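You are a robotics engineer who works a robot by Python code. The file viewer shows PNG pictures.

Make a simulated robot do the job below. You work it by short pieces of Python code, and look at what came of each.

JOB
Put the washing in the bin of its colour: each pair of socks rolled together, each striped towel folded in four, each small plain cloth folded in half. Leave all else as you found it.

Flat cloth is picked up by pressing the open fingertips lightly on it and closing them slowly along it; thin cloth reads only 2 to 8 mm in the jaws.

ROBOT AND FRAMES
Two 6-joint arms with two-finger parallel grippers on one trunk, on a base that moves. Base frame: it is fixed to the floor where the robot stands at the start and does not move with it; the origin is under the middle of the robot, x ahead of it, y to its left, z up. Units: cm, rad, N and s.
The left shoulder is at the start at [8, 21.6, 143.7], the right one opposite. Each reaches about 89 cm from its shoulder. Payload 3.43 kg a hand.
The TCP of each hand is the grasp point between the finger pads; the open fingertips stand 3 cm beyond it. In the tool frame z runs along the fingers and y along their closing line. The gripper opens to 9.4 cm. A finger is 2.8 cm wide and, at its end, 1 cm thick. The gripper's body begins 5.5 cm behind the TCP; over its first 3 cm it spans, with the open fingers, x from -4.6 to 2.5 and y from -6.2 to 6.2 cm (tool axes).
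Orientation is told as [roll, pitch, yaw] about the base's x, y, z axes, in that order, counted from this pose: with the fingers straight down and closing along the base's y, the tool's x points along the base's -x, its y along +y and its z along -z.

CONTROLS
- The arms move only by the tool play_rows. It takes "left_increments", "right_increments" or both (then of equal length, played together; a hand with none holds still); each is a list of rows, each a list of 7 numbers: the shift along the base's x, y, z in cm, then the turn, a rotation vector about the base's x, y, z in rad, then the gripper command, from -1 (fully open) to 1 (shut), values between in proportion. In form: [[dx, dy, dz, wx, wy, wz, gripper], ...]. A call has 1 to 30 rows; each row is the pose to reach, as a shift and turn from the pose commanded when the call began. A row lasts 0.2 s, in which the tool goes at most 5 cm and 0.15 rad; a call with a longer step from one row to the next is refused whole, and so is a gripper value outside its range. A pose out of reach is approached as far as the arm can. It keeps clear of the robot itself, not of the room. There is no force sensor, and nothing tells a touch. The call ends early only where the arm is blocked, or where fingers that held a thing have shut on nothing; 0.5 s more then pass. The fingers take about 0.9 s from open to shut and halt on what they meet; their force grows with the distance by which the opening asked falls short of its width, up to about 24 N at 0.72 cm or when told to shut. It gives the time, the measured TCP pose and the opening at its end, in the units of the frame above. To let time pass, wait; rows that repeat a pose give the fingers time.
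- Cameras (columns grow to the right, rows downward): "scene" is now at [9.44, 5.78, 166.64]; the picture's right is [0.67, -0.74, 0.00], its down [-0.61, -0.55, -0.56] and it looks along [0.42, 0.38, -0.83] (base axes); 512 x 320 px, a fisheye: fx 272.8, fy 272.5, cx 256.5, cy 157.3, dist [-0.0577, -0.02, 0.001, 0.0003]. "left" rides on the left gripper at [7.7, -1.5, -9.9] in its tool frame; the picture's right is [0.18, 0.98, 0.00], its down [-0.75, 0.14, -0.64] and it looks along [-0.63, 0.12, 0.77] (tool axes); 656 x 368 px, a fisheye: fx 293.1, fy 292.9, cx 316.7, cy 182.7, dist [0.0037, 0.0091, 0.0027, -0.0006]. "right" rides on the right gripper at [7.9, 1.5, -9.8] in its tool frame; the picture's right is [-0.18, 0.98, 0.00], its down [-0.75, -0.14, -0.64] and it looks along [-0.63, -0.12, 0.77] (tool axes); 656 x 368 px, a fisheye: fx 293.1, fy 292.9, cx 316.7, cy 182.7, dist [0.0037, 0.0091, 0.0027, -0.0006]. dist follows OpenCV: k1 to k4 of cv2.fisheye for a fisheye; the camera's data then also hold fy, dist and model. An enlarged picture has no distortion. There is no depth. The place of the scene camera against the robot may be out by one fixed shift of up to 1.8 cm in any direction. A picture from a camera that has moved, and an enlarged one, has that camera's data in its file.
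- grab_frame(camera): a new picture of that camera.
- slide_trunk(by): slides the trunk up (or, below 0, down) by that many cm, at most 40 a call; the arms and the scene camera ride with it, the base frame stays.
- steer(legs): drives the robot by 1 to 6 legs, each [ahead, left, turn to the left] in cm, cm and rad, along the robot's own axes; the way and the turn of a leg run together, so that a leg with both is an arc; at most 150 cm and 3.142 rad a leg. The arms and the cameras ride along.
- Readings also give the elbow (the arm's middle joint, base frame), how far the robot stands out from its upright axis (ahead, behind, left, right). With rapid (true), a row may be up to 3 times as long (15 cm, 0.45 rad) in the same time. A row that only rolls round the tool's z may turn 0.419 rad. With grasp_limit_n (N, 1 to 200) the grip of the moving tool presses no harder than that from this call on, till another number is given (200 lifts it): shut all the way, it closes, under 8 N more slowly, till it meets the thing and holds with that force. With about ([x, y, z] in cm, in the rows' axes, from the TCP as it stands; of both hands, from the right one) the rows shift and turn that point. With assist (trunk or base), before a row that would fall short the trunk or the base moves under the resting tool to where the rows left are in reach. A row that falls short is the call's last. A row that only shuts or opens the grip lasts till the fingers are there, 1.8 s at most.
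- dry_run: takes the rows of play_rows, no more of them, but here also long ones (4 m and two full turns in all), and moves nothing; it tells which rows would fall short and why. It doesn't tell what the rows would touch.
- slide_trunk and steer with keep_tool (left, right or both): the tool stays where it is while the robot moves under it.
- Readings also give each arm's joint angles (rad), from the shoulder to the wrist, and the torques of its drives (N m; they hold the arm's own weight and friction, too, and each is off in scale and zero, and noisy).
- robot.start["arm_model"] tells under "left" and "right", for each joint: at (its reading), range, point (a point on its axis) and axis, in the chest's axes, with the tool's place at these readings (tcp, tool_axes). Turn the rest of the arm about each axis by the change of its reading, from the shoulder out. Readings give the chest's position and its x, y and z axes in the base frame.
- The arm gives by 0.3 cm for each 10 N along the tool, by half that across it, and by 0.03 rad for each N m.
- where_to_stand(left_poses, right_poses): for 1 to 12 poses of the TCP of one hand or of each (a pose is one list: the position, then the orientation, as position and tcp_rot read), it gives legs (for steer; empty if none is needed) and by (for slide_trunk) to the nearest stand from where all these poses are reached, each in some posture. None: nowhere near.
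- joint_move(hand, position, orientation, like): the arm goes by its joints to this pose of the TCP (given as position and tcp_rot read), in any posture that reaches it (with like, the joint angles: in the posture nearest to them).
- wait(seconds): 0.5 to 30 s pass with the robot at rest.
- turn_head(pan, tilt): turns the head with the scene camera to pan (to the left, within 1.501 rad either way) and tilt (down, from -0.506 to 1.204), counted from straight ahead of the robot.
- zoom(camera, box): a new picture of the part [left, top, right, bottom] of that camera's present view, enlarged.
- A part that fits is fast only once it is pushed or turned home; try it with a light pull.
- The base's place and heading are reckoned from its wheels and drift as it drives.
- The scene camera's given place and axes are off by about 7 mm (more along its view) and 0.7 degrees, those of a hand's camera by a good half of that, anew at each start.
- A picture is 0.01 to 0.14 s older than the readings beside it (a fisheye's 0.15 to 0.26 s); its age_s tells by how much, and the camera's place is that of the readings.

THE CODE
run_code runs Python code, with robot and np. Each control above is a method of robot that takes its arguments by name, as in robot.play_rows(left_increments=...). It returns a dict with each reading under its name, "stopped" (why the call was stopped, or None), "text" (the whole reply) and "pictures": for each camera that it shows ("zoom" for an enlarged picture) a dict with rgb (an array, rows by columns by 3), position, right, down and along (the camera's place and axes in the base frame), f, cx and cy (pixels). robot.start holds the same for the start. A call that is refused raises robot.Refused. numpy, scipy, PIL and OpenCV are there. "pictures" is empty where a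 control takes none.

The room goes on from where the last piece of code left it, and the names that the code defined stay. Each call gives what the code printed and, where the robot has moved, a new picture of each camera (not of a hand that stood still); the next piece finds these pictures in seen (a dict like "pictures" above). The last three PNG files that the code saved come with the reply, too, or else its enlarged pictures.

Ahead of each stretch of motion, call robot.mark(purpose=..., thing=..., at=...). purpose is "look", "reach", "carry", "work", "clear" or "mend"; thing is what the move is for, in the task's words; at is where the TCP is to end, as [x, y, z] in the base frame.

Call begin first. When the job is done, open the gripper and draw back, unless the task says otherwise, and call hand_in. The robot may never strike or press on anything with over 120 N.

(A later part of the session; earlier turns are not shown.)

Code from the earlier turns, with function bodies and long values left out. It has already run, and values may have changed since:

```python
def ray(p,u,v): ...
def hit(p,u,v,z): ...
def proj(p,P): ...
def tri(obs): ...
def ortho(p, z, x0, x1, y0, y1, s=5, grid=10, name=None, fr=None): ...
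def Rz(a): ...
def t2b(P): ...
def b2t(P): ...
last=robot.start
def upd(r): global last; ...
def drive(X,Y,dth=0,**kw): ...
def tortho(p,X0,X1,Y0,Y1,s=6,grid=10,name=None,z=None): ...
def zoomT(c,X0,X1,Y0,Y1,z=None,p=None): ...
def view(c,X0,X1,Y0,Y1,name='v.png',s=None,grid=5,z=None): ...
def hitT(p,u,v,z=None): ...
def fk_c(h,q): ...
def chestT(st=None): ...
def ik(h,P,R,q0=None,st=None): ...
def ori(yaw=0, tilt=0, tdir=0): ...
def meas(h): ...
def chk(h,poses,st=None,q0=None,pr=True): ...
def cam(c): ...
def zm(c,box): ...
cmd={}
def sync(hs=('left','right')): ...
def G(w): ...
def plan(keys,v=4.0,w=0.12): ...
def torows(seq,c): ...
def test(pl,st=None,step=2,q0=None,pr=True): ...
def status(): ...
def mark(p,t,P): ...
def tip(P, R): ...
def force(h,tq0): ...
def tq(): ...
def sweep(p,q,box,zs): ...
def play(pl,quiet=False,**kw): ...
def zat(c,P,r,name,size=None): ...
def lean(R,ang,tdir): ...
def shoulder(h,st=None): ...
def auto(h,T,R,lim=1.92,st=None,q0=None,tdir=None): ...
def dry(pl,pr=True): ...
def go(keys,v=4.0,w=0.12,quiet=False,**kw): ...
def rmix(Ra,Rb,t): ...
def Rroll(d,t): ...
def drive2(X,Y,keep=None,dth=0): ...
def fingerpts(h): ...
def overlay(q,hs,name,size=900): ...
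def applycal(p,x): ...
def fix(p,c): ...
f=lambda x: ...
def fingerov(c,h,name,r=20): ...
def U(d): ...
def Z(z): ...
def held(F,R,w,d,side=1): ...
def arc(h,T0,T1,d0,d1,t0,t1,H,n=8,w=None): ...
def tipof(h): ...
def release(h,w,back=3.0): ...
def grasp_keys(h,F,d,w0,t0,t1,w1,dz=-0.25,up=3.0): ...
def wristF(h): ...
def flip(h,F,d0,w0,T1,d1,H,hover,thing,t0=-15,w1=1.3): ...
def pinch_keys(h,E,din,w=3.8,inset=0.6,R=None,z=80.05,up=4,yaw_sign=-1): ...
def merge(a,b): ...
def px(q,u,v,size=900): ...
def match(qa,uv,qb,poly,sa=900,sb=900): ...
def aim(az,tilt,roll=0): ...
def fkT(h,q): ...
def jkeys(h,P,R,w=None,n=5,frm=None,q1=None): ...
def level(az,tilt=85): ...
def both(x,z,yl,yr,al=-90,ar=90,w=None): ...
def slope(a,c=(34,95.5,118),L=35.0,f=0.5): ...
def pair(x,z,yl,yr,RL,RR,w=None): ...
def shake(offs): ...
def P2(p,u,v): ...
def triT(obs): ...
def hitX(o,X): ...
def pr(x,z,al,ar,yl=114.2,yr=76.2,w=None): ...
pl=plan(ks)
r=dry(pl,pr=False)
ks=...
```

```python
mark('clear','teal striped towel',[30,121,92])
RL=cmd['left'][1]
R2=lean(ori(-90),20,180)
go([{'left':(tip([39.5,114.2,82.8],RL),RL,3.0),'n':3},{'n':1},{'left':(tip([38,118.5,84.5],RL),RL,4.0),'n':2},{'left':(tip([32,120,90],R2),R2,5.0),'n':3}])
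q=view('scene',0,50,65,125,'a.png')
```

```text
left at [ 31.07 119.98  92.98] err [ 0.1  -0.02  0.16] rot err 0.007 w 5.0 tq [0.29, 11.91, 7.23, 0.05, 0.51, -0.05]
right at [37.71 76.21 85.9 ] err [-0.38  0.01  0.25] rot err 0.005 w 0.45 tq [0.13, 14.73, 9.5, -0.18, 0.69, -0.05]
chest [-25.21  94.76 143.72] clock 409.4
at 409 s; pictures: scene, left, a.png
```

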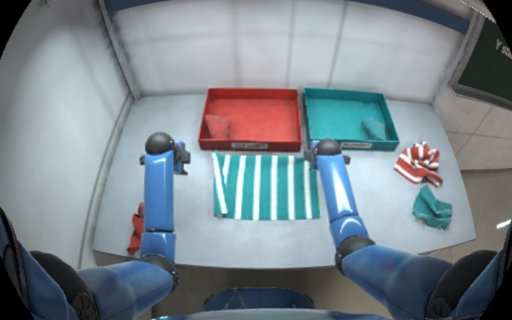

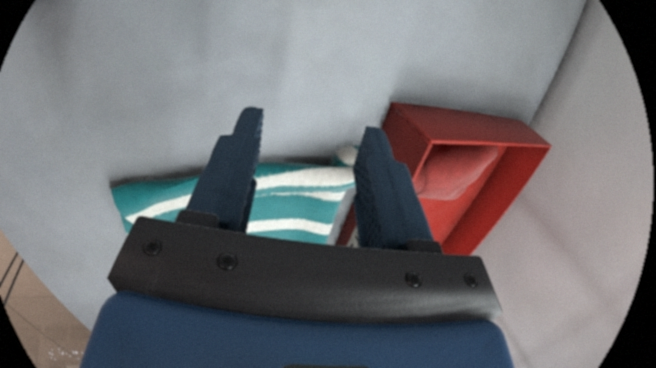

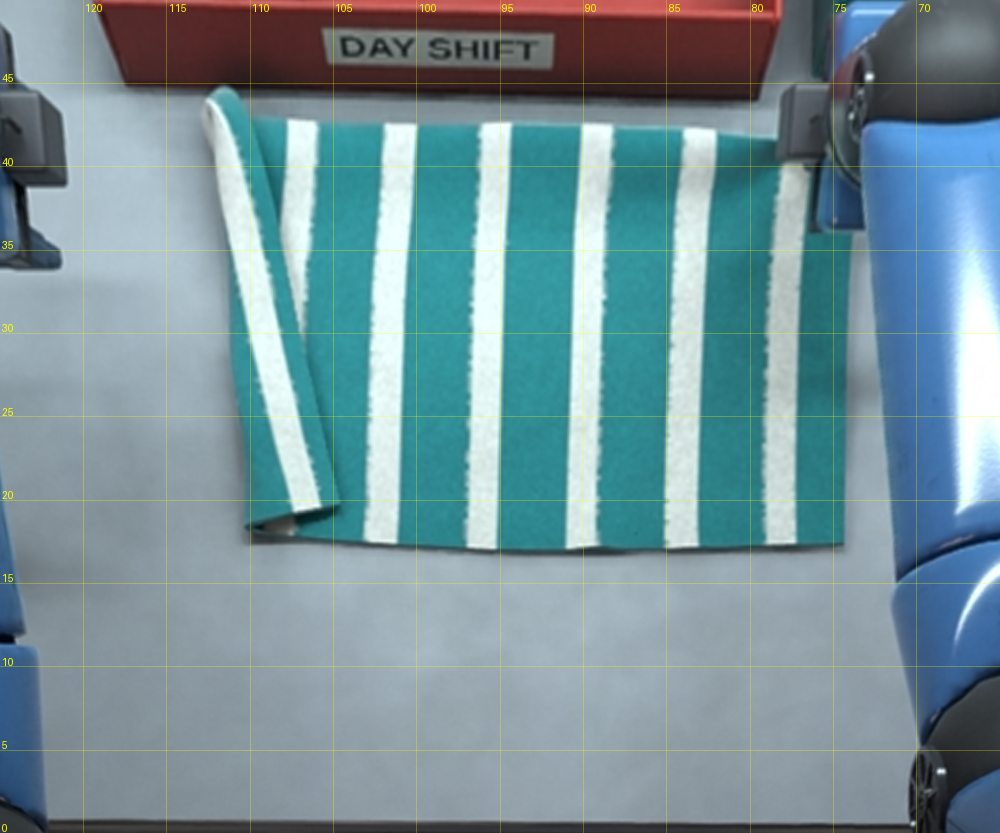

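```python
q1=zat('left',[41,111,82],50,'a.png',size=800)
q2=zat('scene',[40,110,82],16,'b.png',size=800)
q3=zat('left',[20,107,81],60,'c.png',size=800)
```

```text
at 409 s; pictures: a.png, b.png, c.png
```

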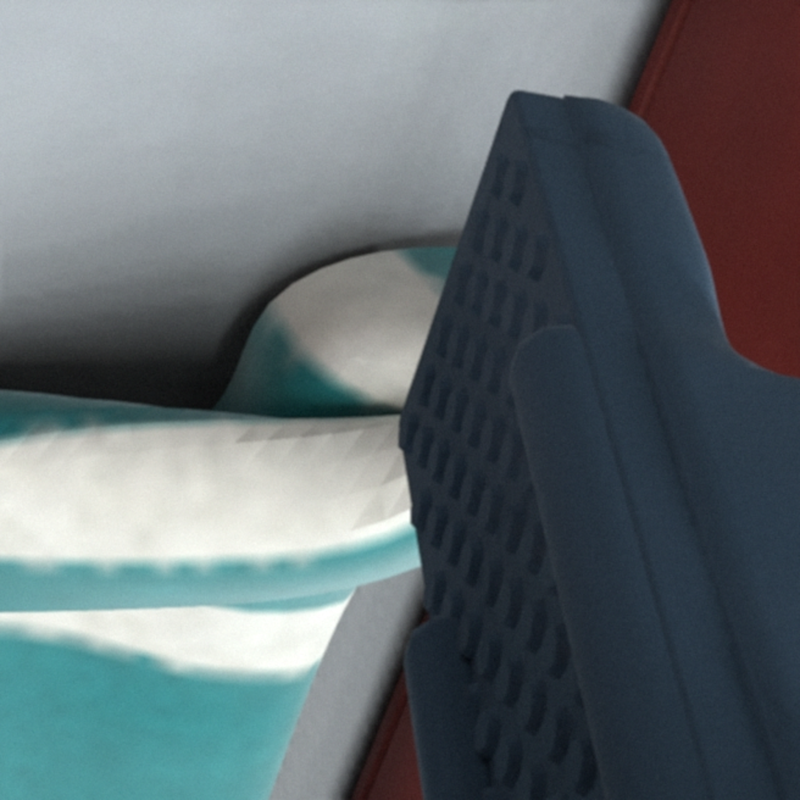

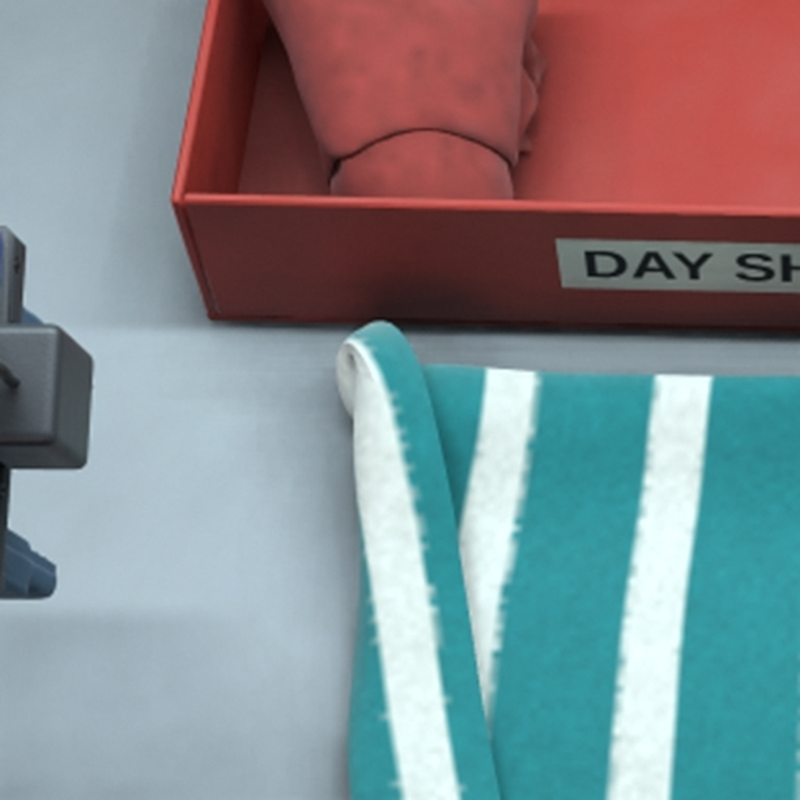

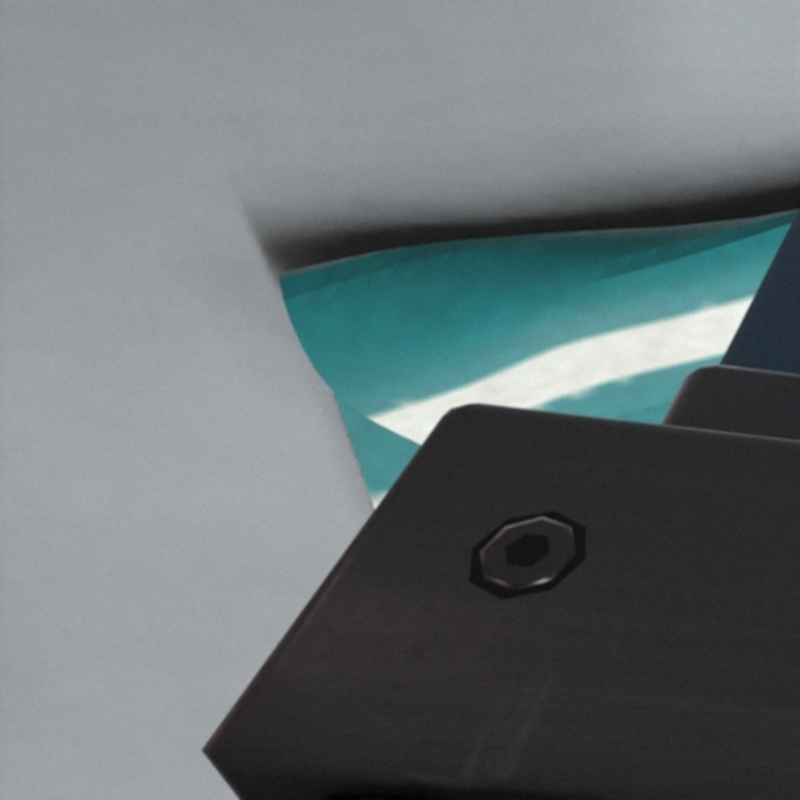

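```python
mark('mend','teal striped towel',[31,118,87])
R=ori(-90)
go([{'left':(tip([31,109,87.5],R),R,7.0)},{'left':(tip([30.5,103,84],R),R,7.0),'n':2},{'left':(tip([30.5,102.8,80.75],R),R,7.0),'n':2},{'left':(tip([30.5,114.5,80.8],R),R,7.0),'v':2},{'left':(tip([31,118,82],R),R,7.0),'n':2},{'left':(tip([33,120,87],R),R,5.0),'n':2}])
q=view('scene',10,50,65,125,'a.png')
q1=zat('left',[40,114,81],80,'b.png',size=800)
```

```text
left at [ 33.07 119.98  90.12] err [ 0.07 -0.02  0.12] rot err 0.004 w 5.05 tq [0.05, 16.24, 7.04, 0.0, 0.08, -0.01]
right at [37.69 76.21 85.92] err [-0.4   0.01  0.27] rot err 0.006 w 0.45 tq [0.14, 14.53, 9.6, -0.18, 0.72, -0.05]
chest [-25.24  94.77 143.72] clock 413.6
at 414 s; pictures: scene, left, a.png, b.png
```

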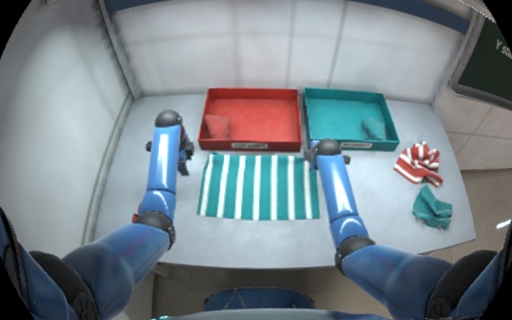

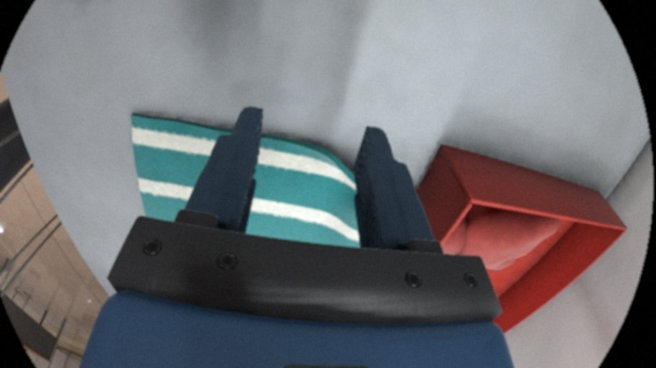

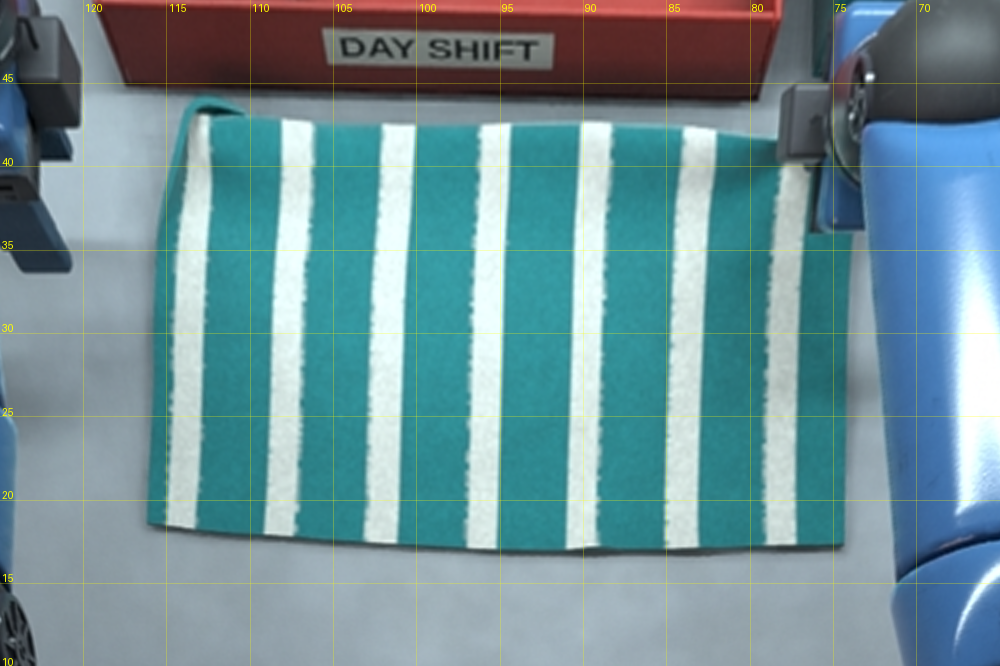

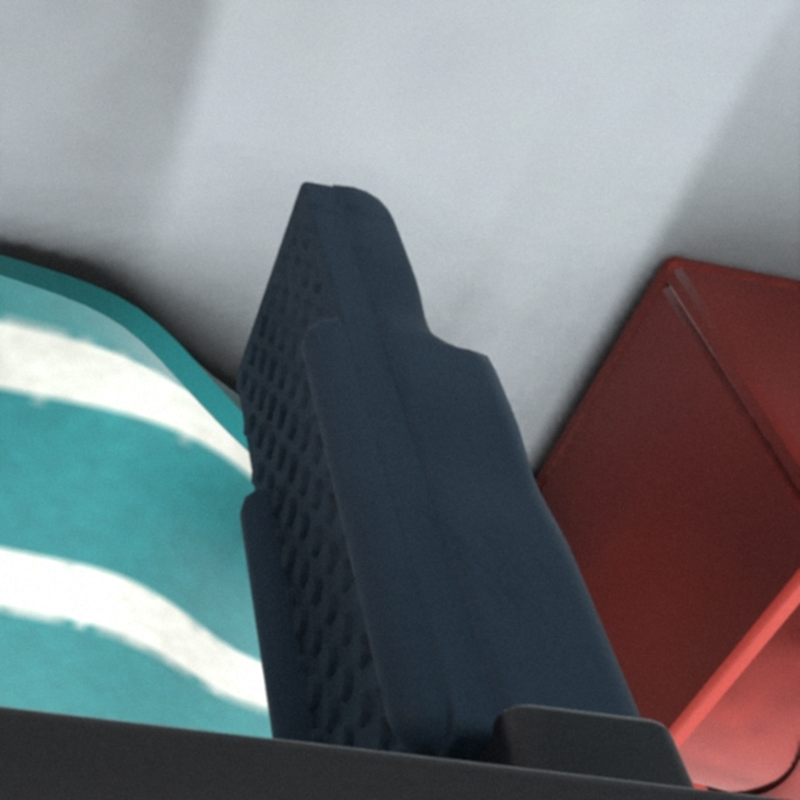

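```python
for a in [0,4,8,12]:
    R=lean(ori(-90),a,180);q_,e=ik('left',tip([40,112.6,80.1],R),R);print(a,np.round(q_,2),round(e,2))
mark('reach','teal striped towel',[39.5,112.6,83])
R=lean(ori(-90),8,180)
go([{'left':(tip([39.3,113.5,85],R),R,4.6),'n':3}])
q1=zat('left',[41,113,81],70,'b.png',size=900)
q2=zat('scene',[40,112,82],18,'a.png',size=900)
```

```text
0 [-0.07  0.85  0.    0.22 -0.   -1.05 -1.51] 1.46
4 [-0.07  0.84  0.    0.22 -0.01 -0.99 -1.5 ] 0.32
8 [-0.07  0.68  0.    0.53 -0.01 -1.08 -1.5 ] 0.0
12 [-0.07  0.59  0.    0.7  -0.02 -1.08 -1.49] 0.0
left at [ 38.96 113.45  88.15] err [ 0.08 -0.05  0.18] rot err 0.004 w 4.75 tq [0.96, 17.04, 7.49, 0.11, 0.13, -0.1]
right at [37.68 76.22 85.92] err [-0.41  0.02  0.27] rot err 0.006 w 0.45 tq [0.19, 14.73, 9.51, -0.21, 0.72, -0.04]
chest [-25.27  94.78 143.72] clock 414.8
at 415 s; pictures: scene, left, b.png, a.png
```

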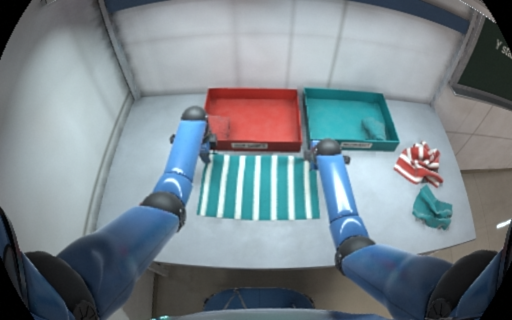

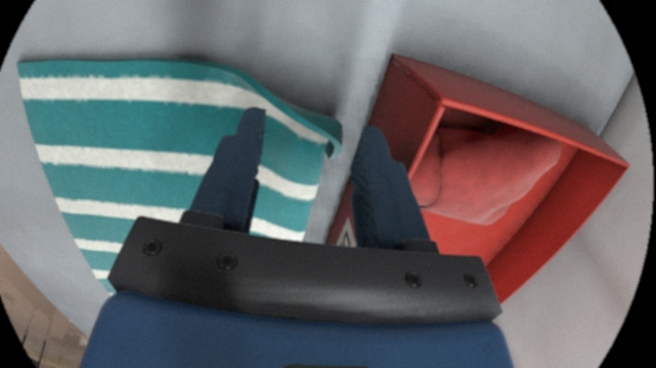

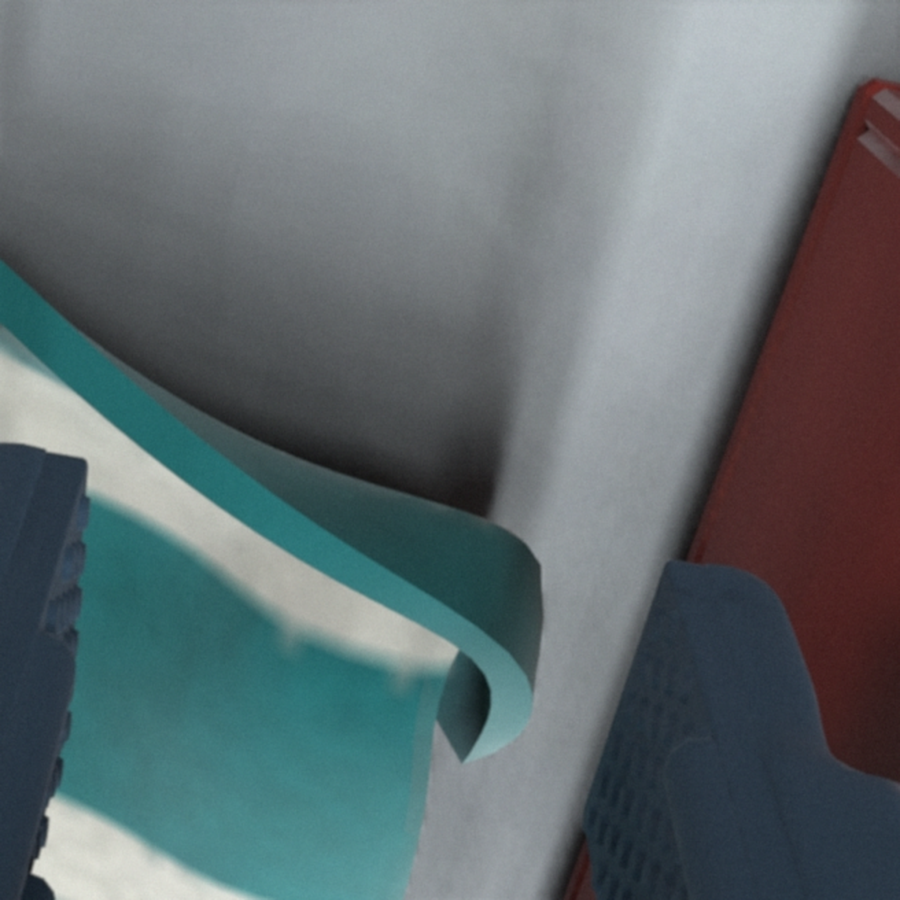

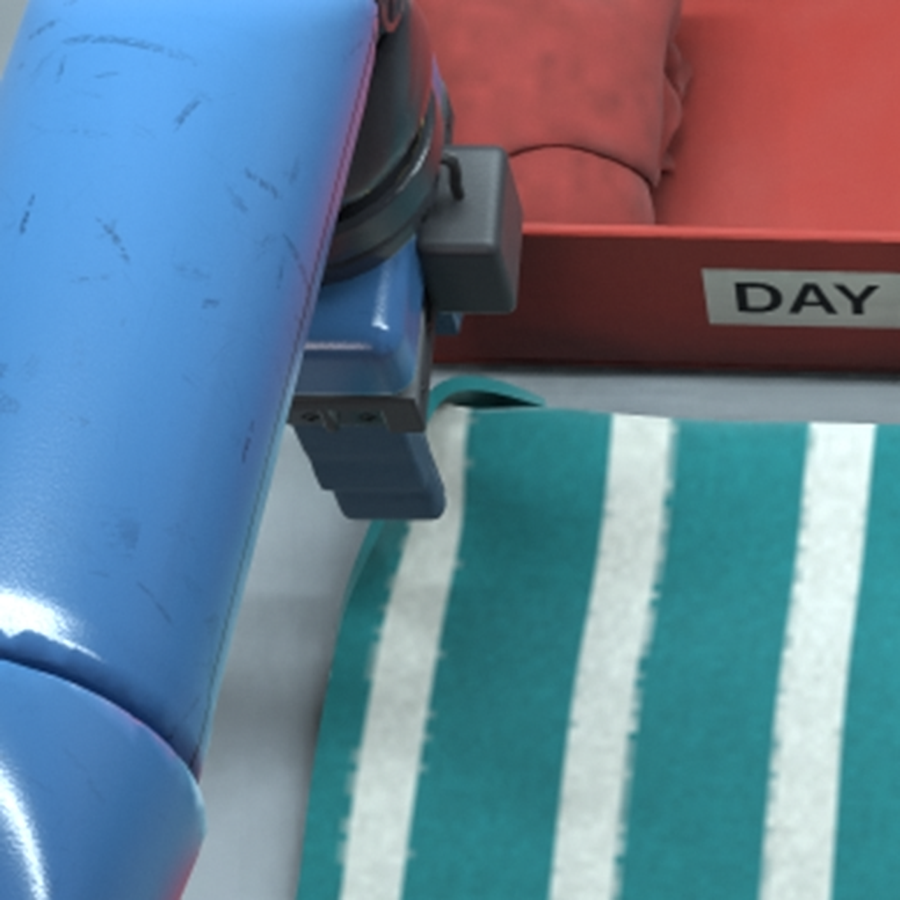

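```python
print('tip',triT([px(q1,465,762),px(q2,545,405)]))
print('curl',triT([px(q1,522,690),px(q2,470,379)]))
print('S1 inner end',triT([px(q1,432,678),px(q2,472,408)]))
print('bin foot',np.round(hitT(*px(q1,700,545)),1),np.round(hitT(*px(q1,862,88)),1),np.round(hitT(*px(q2,500,366)),1))
print('curl foot',np.round(hitT(*px(q1,495,517),z=80.3),1))
```

```text
tip (array([ 41.8, 109.9,  81.8]), array([0.09, 0.09]))
curl (array([ 41.7, 111.9,  83.3]), array([0.09, 0.09]))
S1 inner end (array([ 40.8, 111.8,  83. ]), array([0.11, 0.11]))
bin foot [ 44.5 112.1  80. ] [ 44.6 117.4  80. ] [ 44.5 111.7  80. ]
curl foot [ 41.8 112.4  80.3]
at 415 s; pictures: none, as the robot has not moved
```

```python
mark('mend','teal striped towel',[40,117,84])
R=lean(ori(-90),9,180)
go([{'left':(tip([40.5,107.5,84.5],R),R,1.5),'n':3},{'left':(tip([41.0,106.5,80.9],R),R,1.5),'n':2},{'left':(tip([41.2,115.8,80.75],R),R,1.5),'v':1.8},{'left':(tip([40.5,117,83],R),R,2.5),'n':2},{'left':(tip([39.3,114.5,85],R),R,4.6),'n':2}])
q1=zat('left',[41,113,81],70,'b.png',size=900)
q2=zat('scene',[40,112,82],18,'a.png',size=900)
```

```text
left at [ 38.88 114.37  88.09] err [ 0.05 -0.13  0.13] rot err 0.002 w 4.64 tq [1.02, 17.73, 6.98, 0.1, 0.29, -0.11]
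right at [37.67 76.18 85.92] err [-0.42 -0.02  0.27] rot err 0.006 w 0.45 tq [0.26, 14.21, 9.78, -0.16, 0.71, -0.08]
chest [-25.28  94.71 143.72] clock 418.3
at 418 s; pictures: scene, left, b.png, a.png
```

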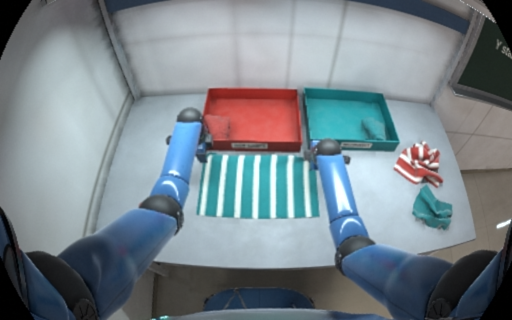

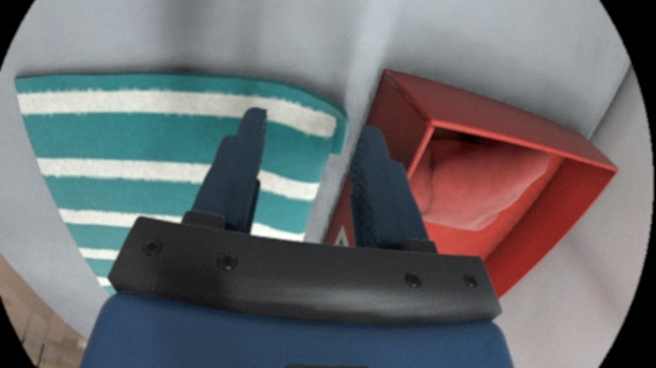

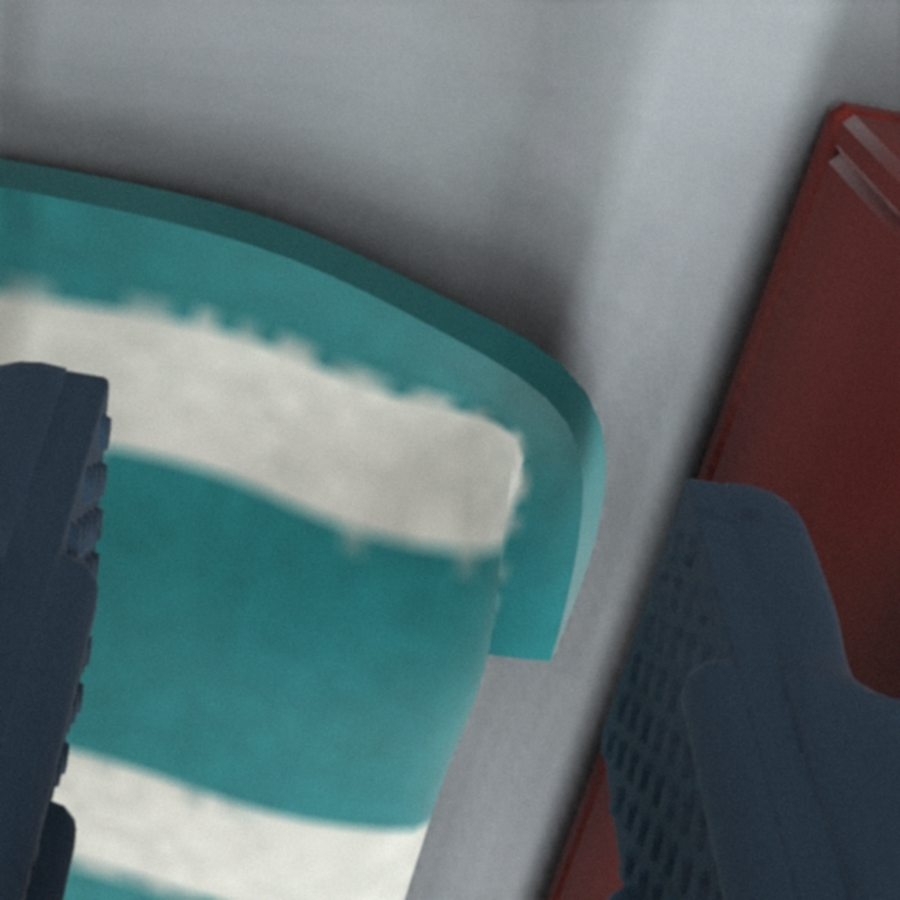

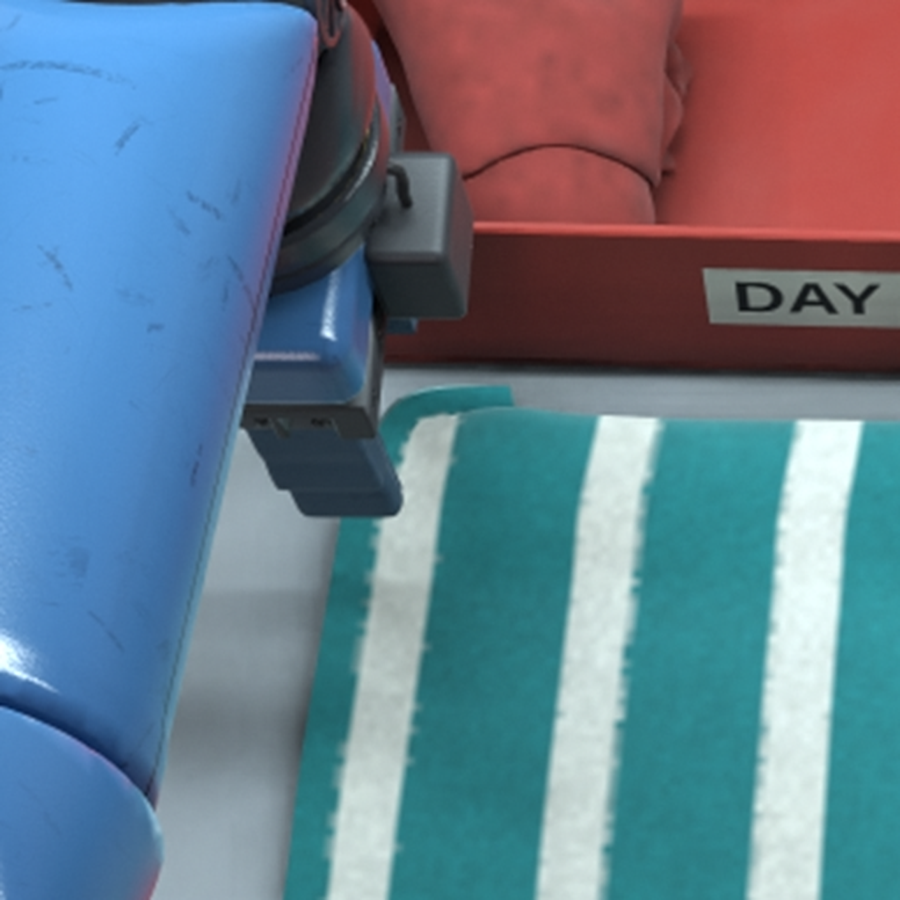

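```python
print('S2 outer end',triT([px(q1,428,822),px(q2,598,416)]))
print('tip',triT([px(q1,551,658),px(q2,511,387)]))
print('S1 inner end',triT([px(q1,502,552),px(q2,460,413)]))
q=view('scene',10,50,65,125,'a.png')
qr=zat('right',tipof('right'),70,'b.png',size=800)
```

```text
S2 outer end (array([ 41.7, 108.3,  81.3]), array([0.08, 0.08]))
tip (array([ 42.7, 111. ,  81.4]), array([0.09, 0.09]))
S1 inner end (array([ 41.8, 112.4,  81.5]), array([0.07, 0.07]))
at 418 s; pictures: a.png, b.png
```

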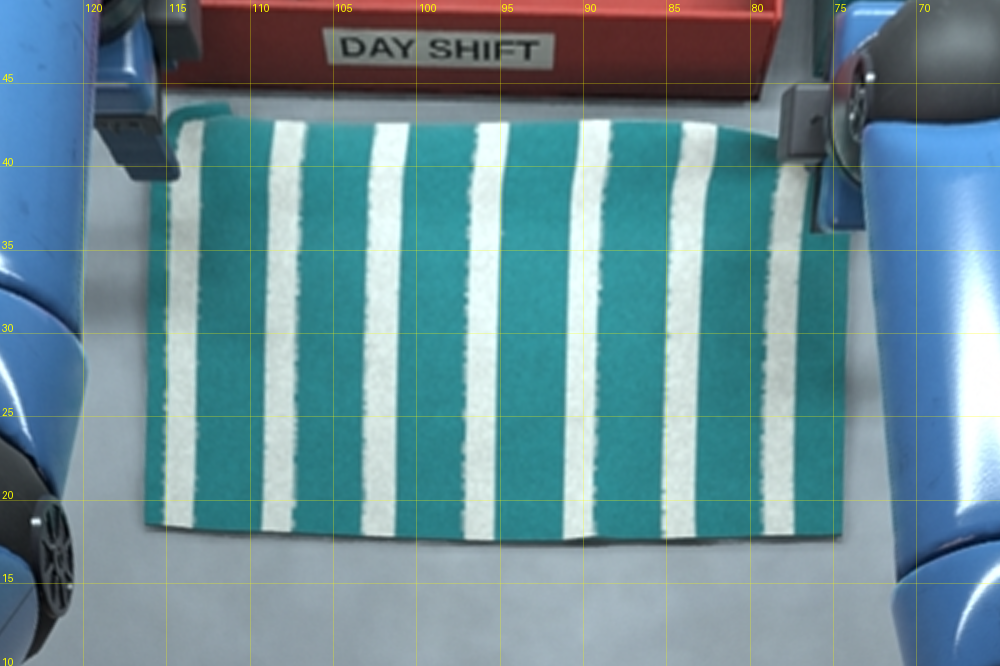

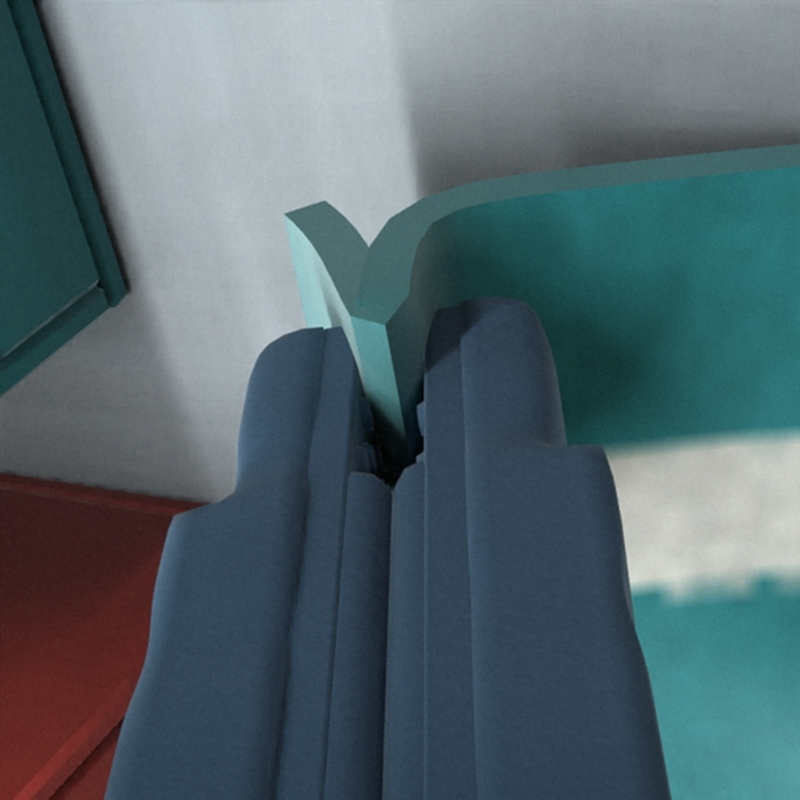

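```python
mark('reach','teal striped towel',[38.3,108,83])
R=lean(ori(-90),8,180)
go(pinch_keys('left',(41.7,108.0),180,w=3.9,inset=-0.5,R=R,z=80.12,up=4))
q1=zat('left',[39,110,81],80,'b.png',size=800)
```

```text
left at [ 38.69 107.88  83.65] err [ 0.41 -0.12  0.52] rot err 0.009 w 0.79 tq [0.4, 12.56, 3.46, 0.03, -0.6, -0.07]
right at [37.67 76.17 85.93] err [-0.42 -0.03  0.28] rot err 0.006 w 0.45 tq [0.3, 14.49, 9.61, -0.27, 0.66, -0.03]
chest [-25.31  94.74 143.72] clock 426.7
at 427 s; pictures: scene, left, b.png
```

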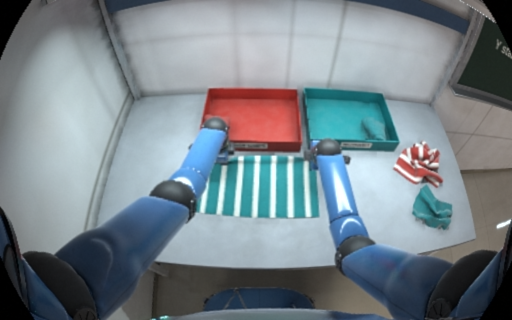

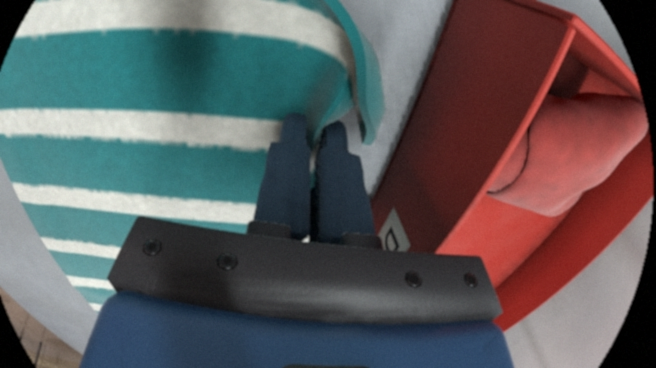

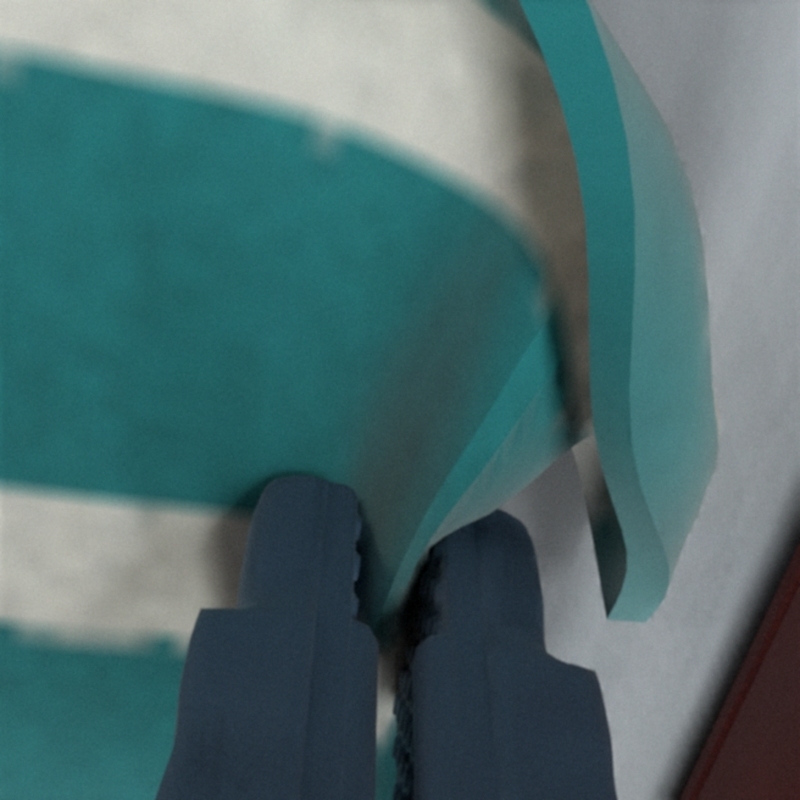

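```python
mark('work','teal striped towel',[20,92,84])
def k2(xl,xr,z,al,ar,yl=108,yr=76.2,**kw):
    RL=lean(ori(-90),al,180);RR=lean(ori(90),ar,180)
    return dict({'left':(tip([xl,yl,z],RL),RL,None),'right':(tip([xr,yr,z],RR),RR,None)},**kw)
ks=[k2(38.2,38.6,84,10,24,v=2),k2(35,35,88.5,16,24,v=2),k2(30,29.3,90.5,24,28,v=2),k2(24.5,23.3,88,34,34,v=2),k2(21.8,20.3,83,40,40,v=2)]
go(ks)
q=view('scene',5,45,65,125,'a.png')
q1=zat('left',[20,111,81],110,'b.png',size=800)
q2=zat('right',[19,76,81],110,'c.png',size=800)
```

```text
left at [ 19.93 107.93  85.41] err [ 0.06 -0.07  0.11] rot err 0.008 w 0.64 tq [0.41, 4.88, 7.7, -0.29, 0.72, -0.06]
right at [18.34 76.18 85.36] err [-0.04 -0.02  0.06] rot err 0.008 w 0.45 tq [0.26, 3.57, 10.03, -0.28, 0.97, -0.07]
chest [-25.23  94.76 143.72] clock 430.9
at 431 s; pictures: scene, right, left, a.png, b.png, c.png
```

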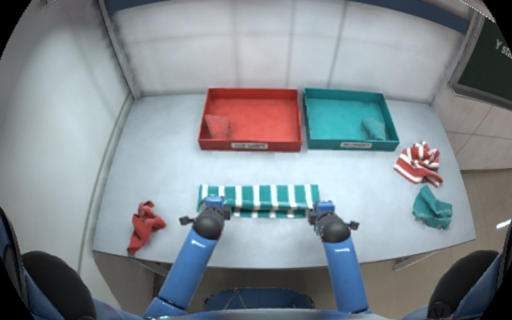

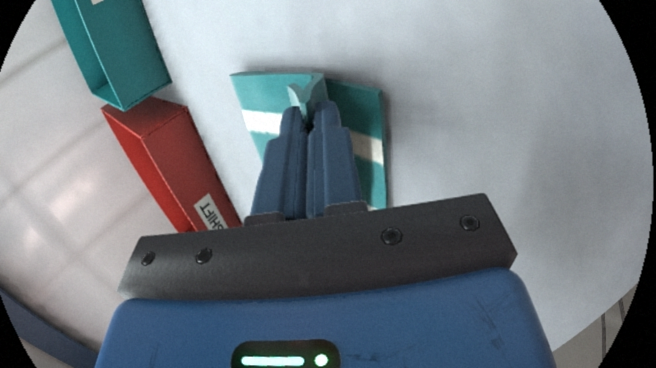

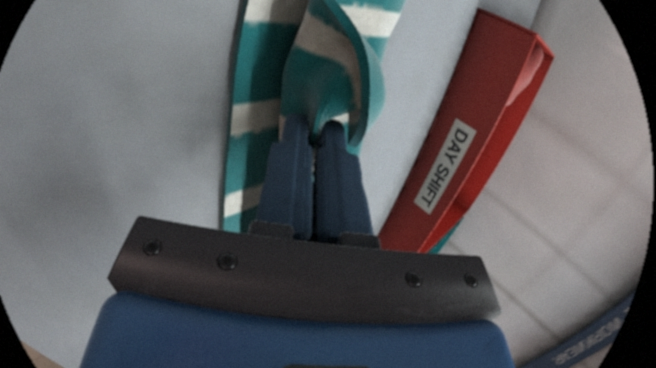

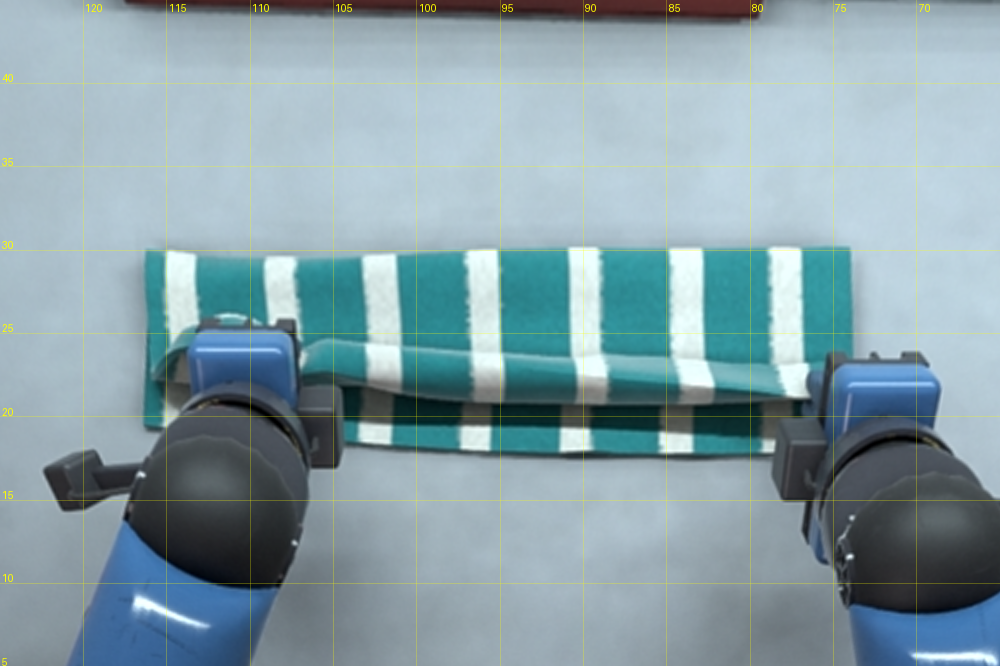

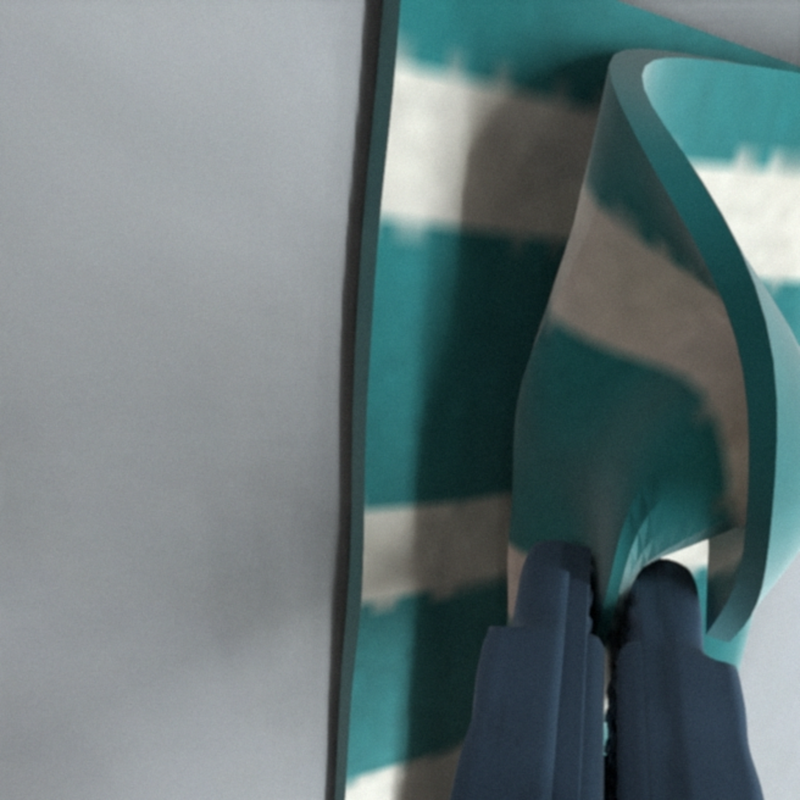

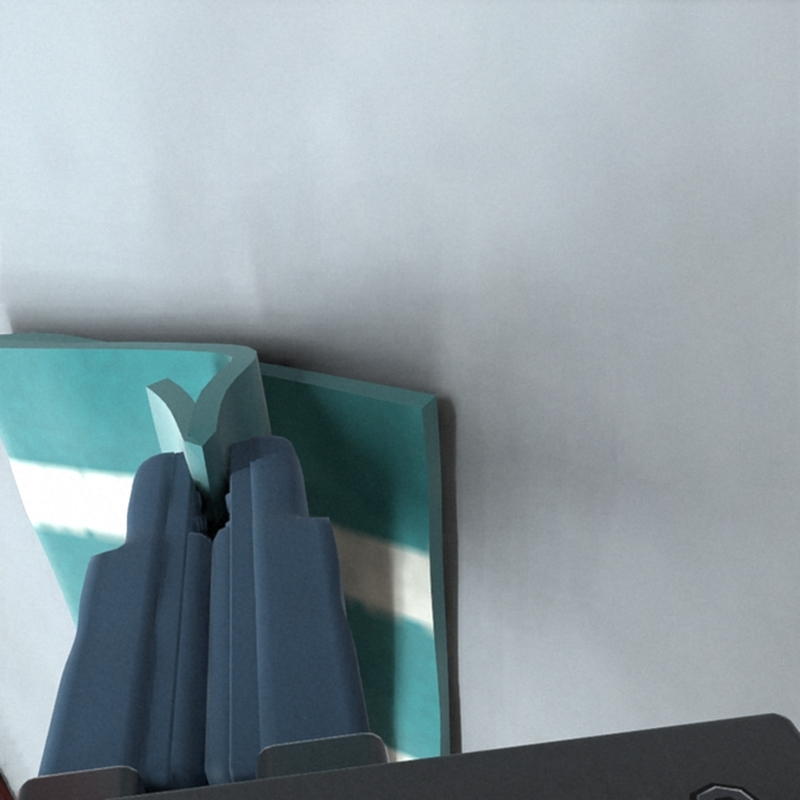

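```python
mark('clear','teal striped towel',[12,92,90])
def k3(xl,xr,z,a,w,yl=108,yr=76.2,**kw):
    RL=lean(ori(-90),a,180);RR=lean(ori(90),a,180)
    return dict({'left':(tip([xl,yl,z],RL),RL,w),'right':(tip([xr,yr,z],RR),RR,w)},**kw)
ks=[k3(20.4,19.2,82.5,48,None,n=2),k3(20.2,19.0,82.4,48,1.8,n=3),k3(20.2,19.0,82.4,48,1.8,n=1),k3(15.5,15,82.3,46,1.8,v=1.5),k3(13,13,86,30,3,yl=110,yr=74,n=3)]
go(ks)
q=view('scene',5,45,65,125,'a.png')
q1=zat('left',[21,112,81],110,'b.png',size=800)
q2=zat('right',[20,77,81],110,'c.png',size=800)
```

```text
left at [ 11.55 109.98  88.77] err [ 0.05 -0.02  0.17] rot err 0.003 w 2.98 tq [-0.06, 1.25, 7.53, -0.27, 0.7, -0.01]
right at [11.52 73.94 88.67] err [ 0.02 -0.06  0.07] rot err 0.011 w 2.97 tq [-0.41, 0.29, 9.39, -0.26, 0.9, -0.03]
chest [-25.24  94.75 143.72] clock 438.9
at 439 s; pictures: scene, right, left, a.png, b.png, c.png
```

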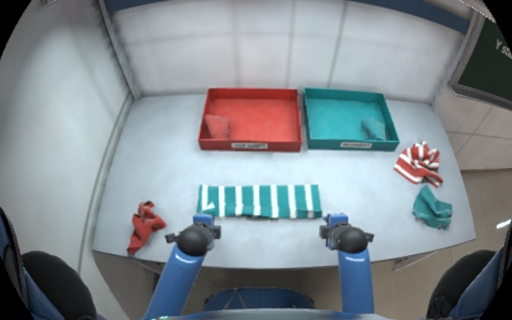

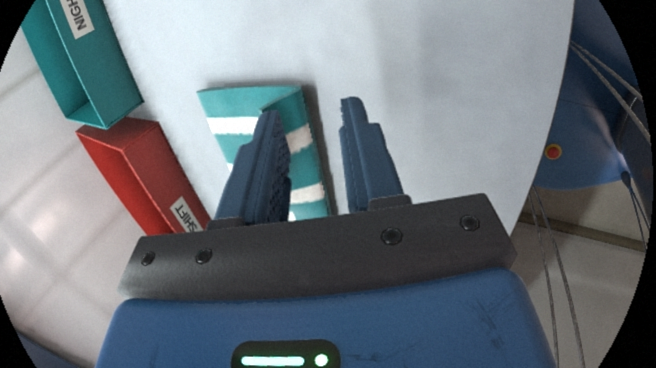

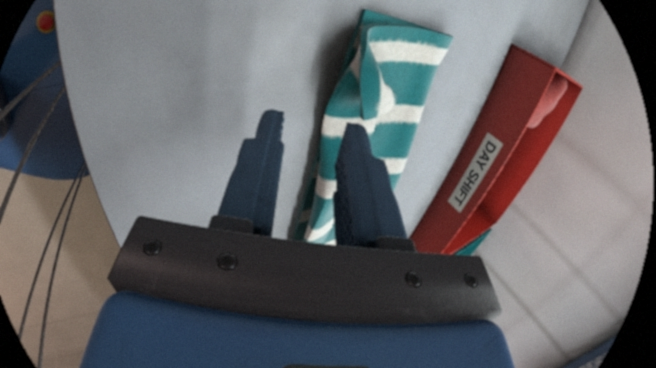

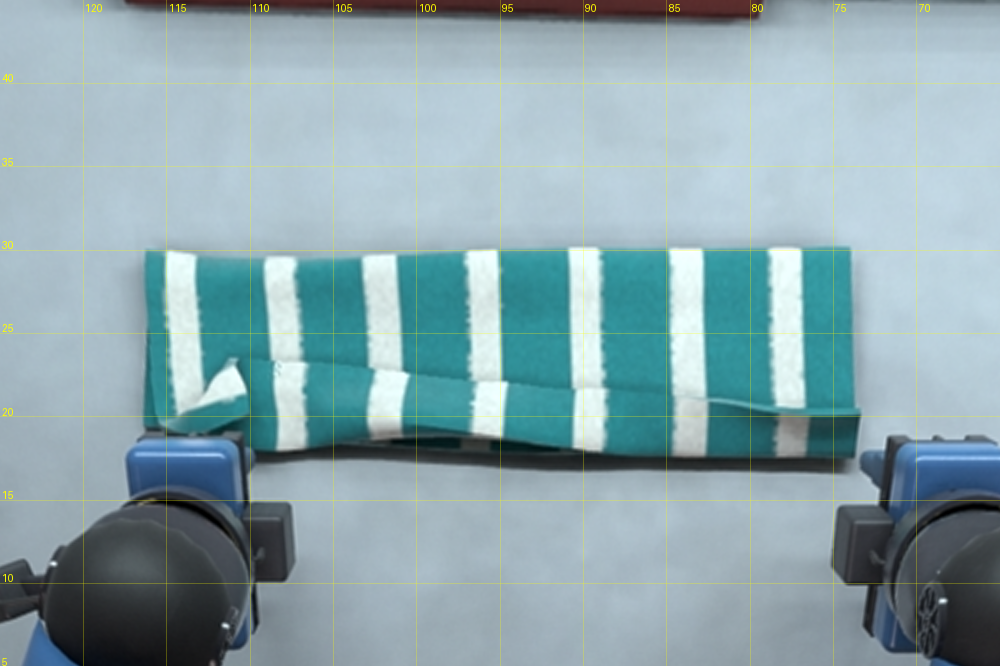

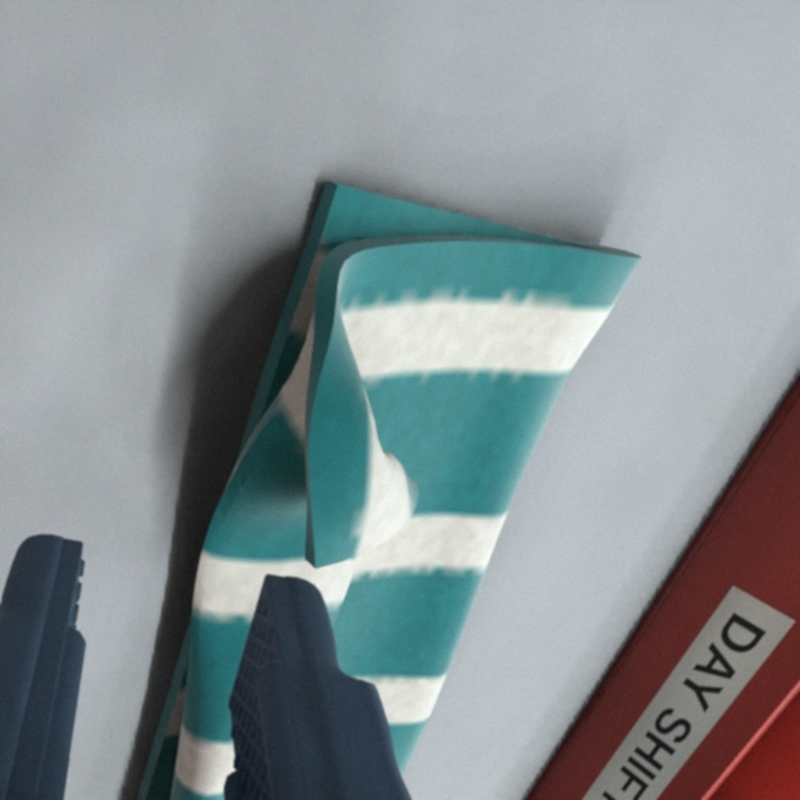

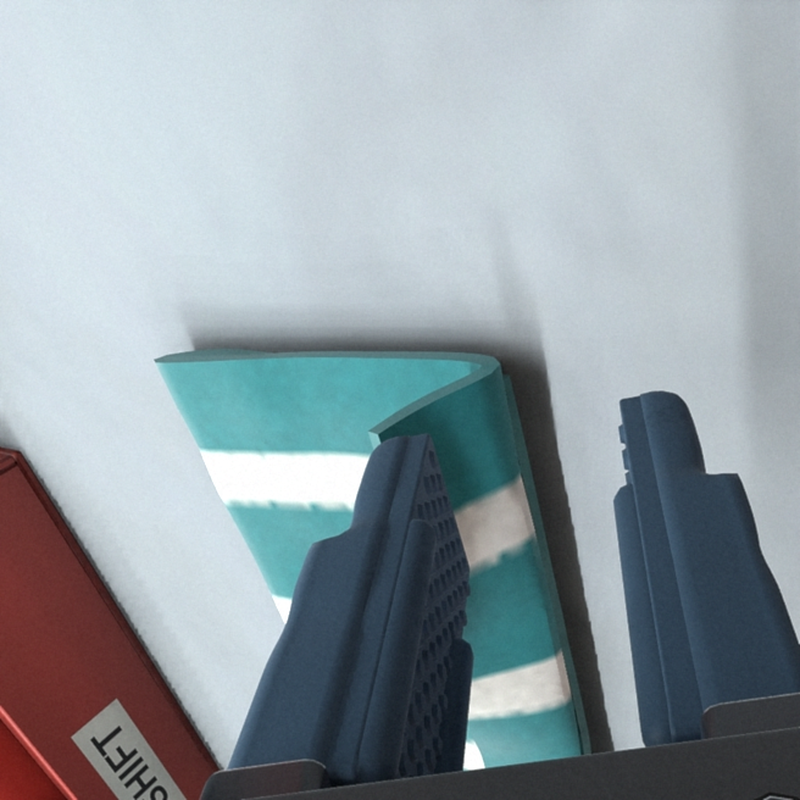

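```python
qs=zat('scene',[21,107,81],22,'a.png',size=900)
q1=zat('left',[21,106,81],80,'b.png',size=900)
qs2=zat('scene',[21,80,81],22,'c.png',size=900)
print(np.round(hitT(*px(q2,373,431,800),z=83),1))
```

```text
[19.9 75.1 83. ]
at 439 s; pictures: a.png, b.png, c.png
```

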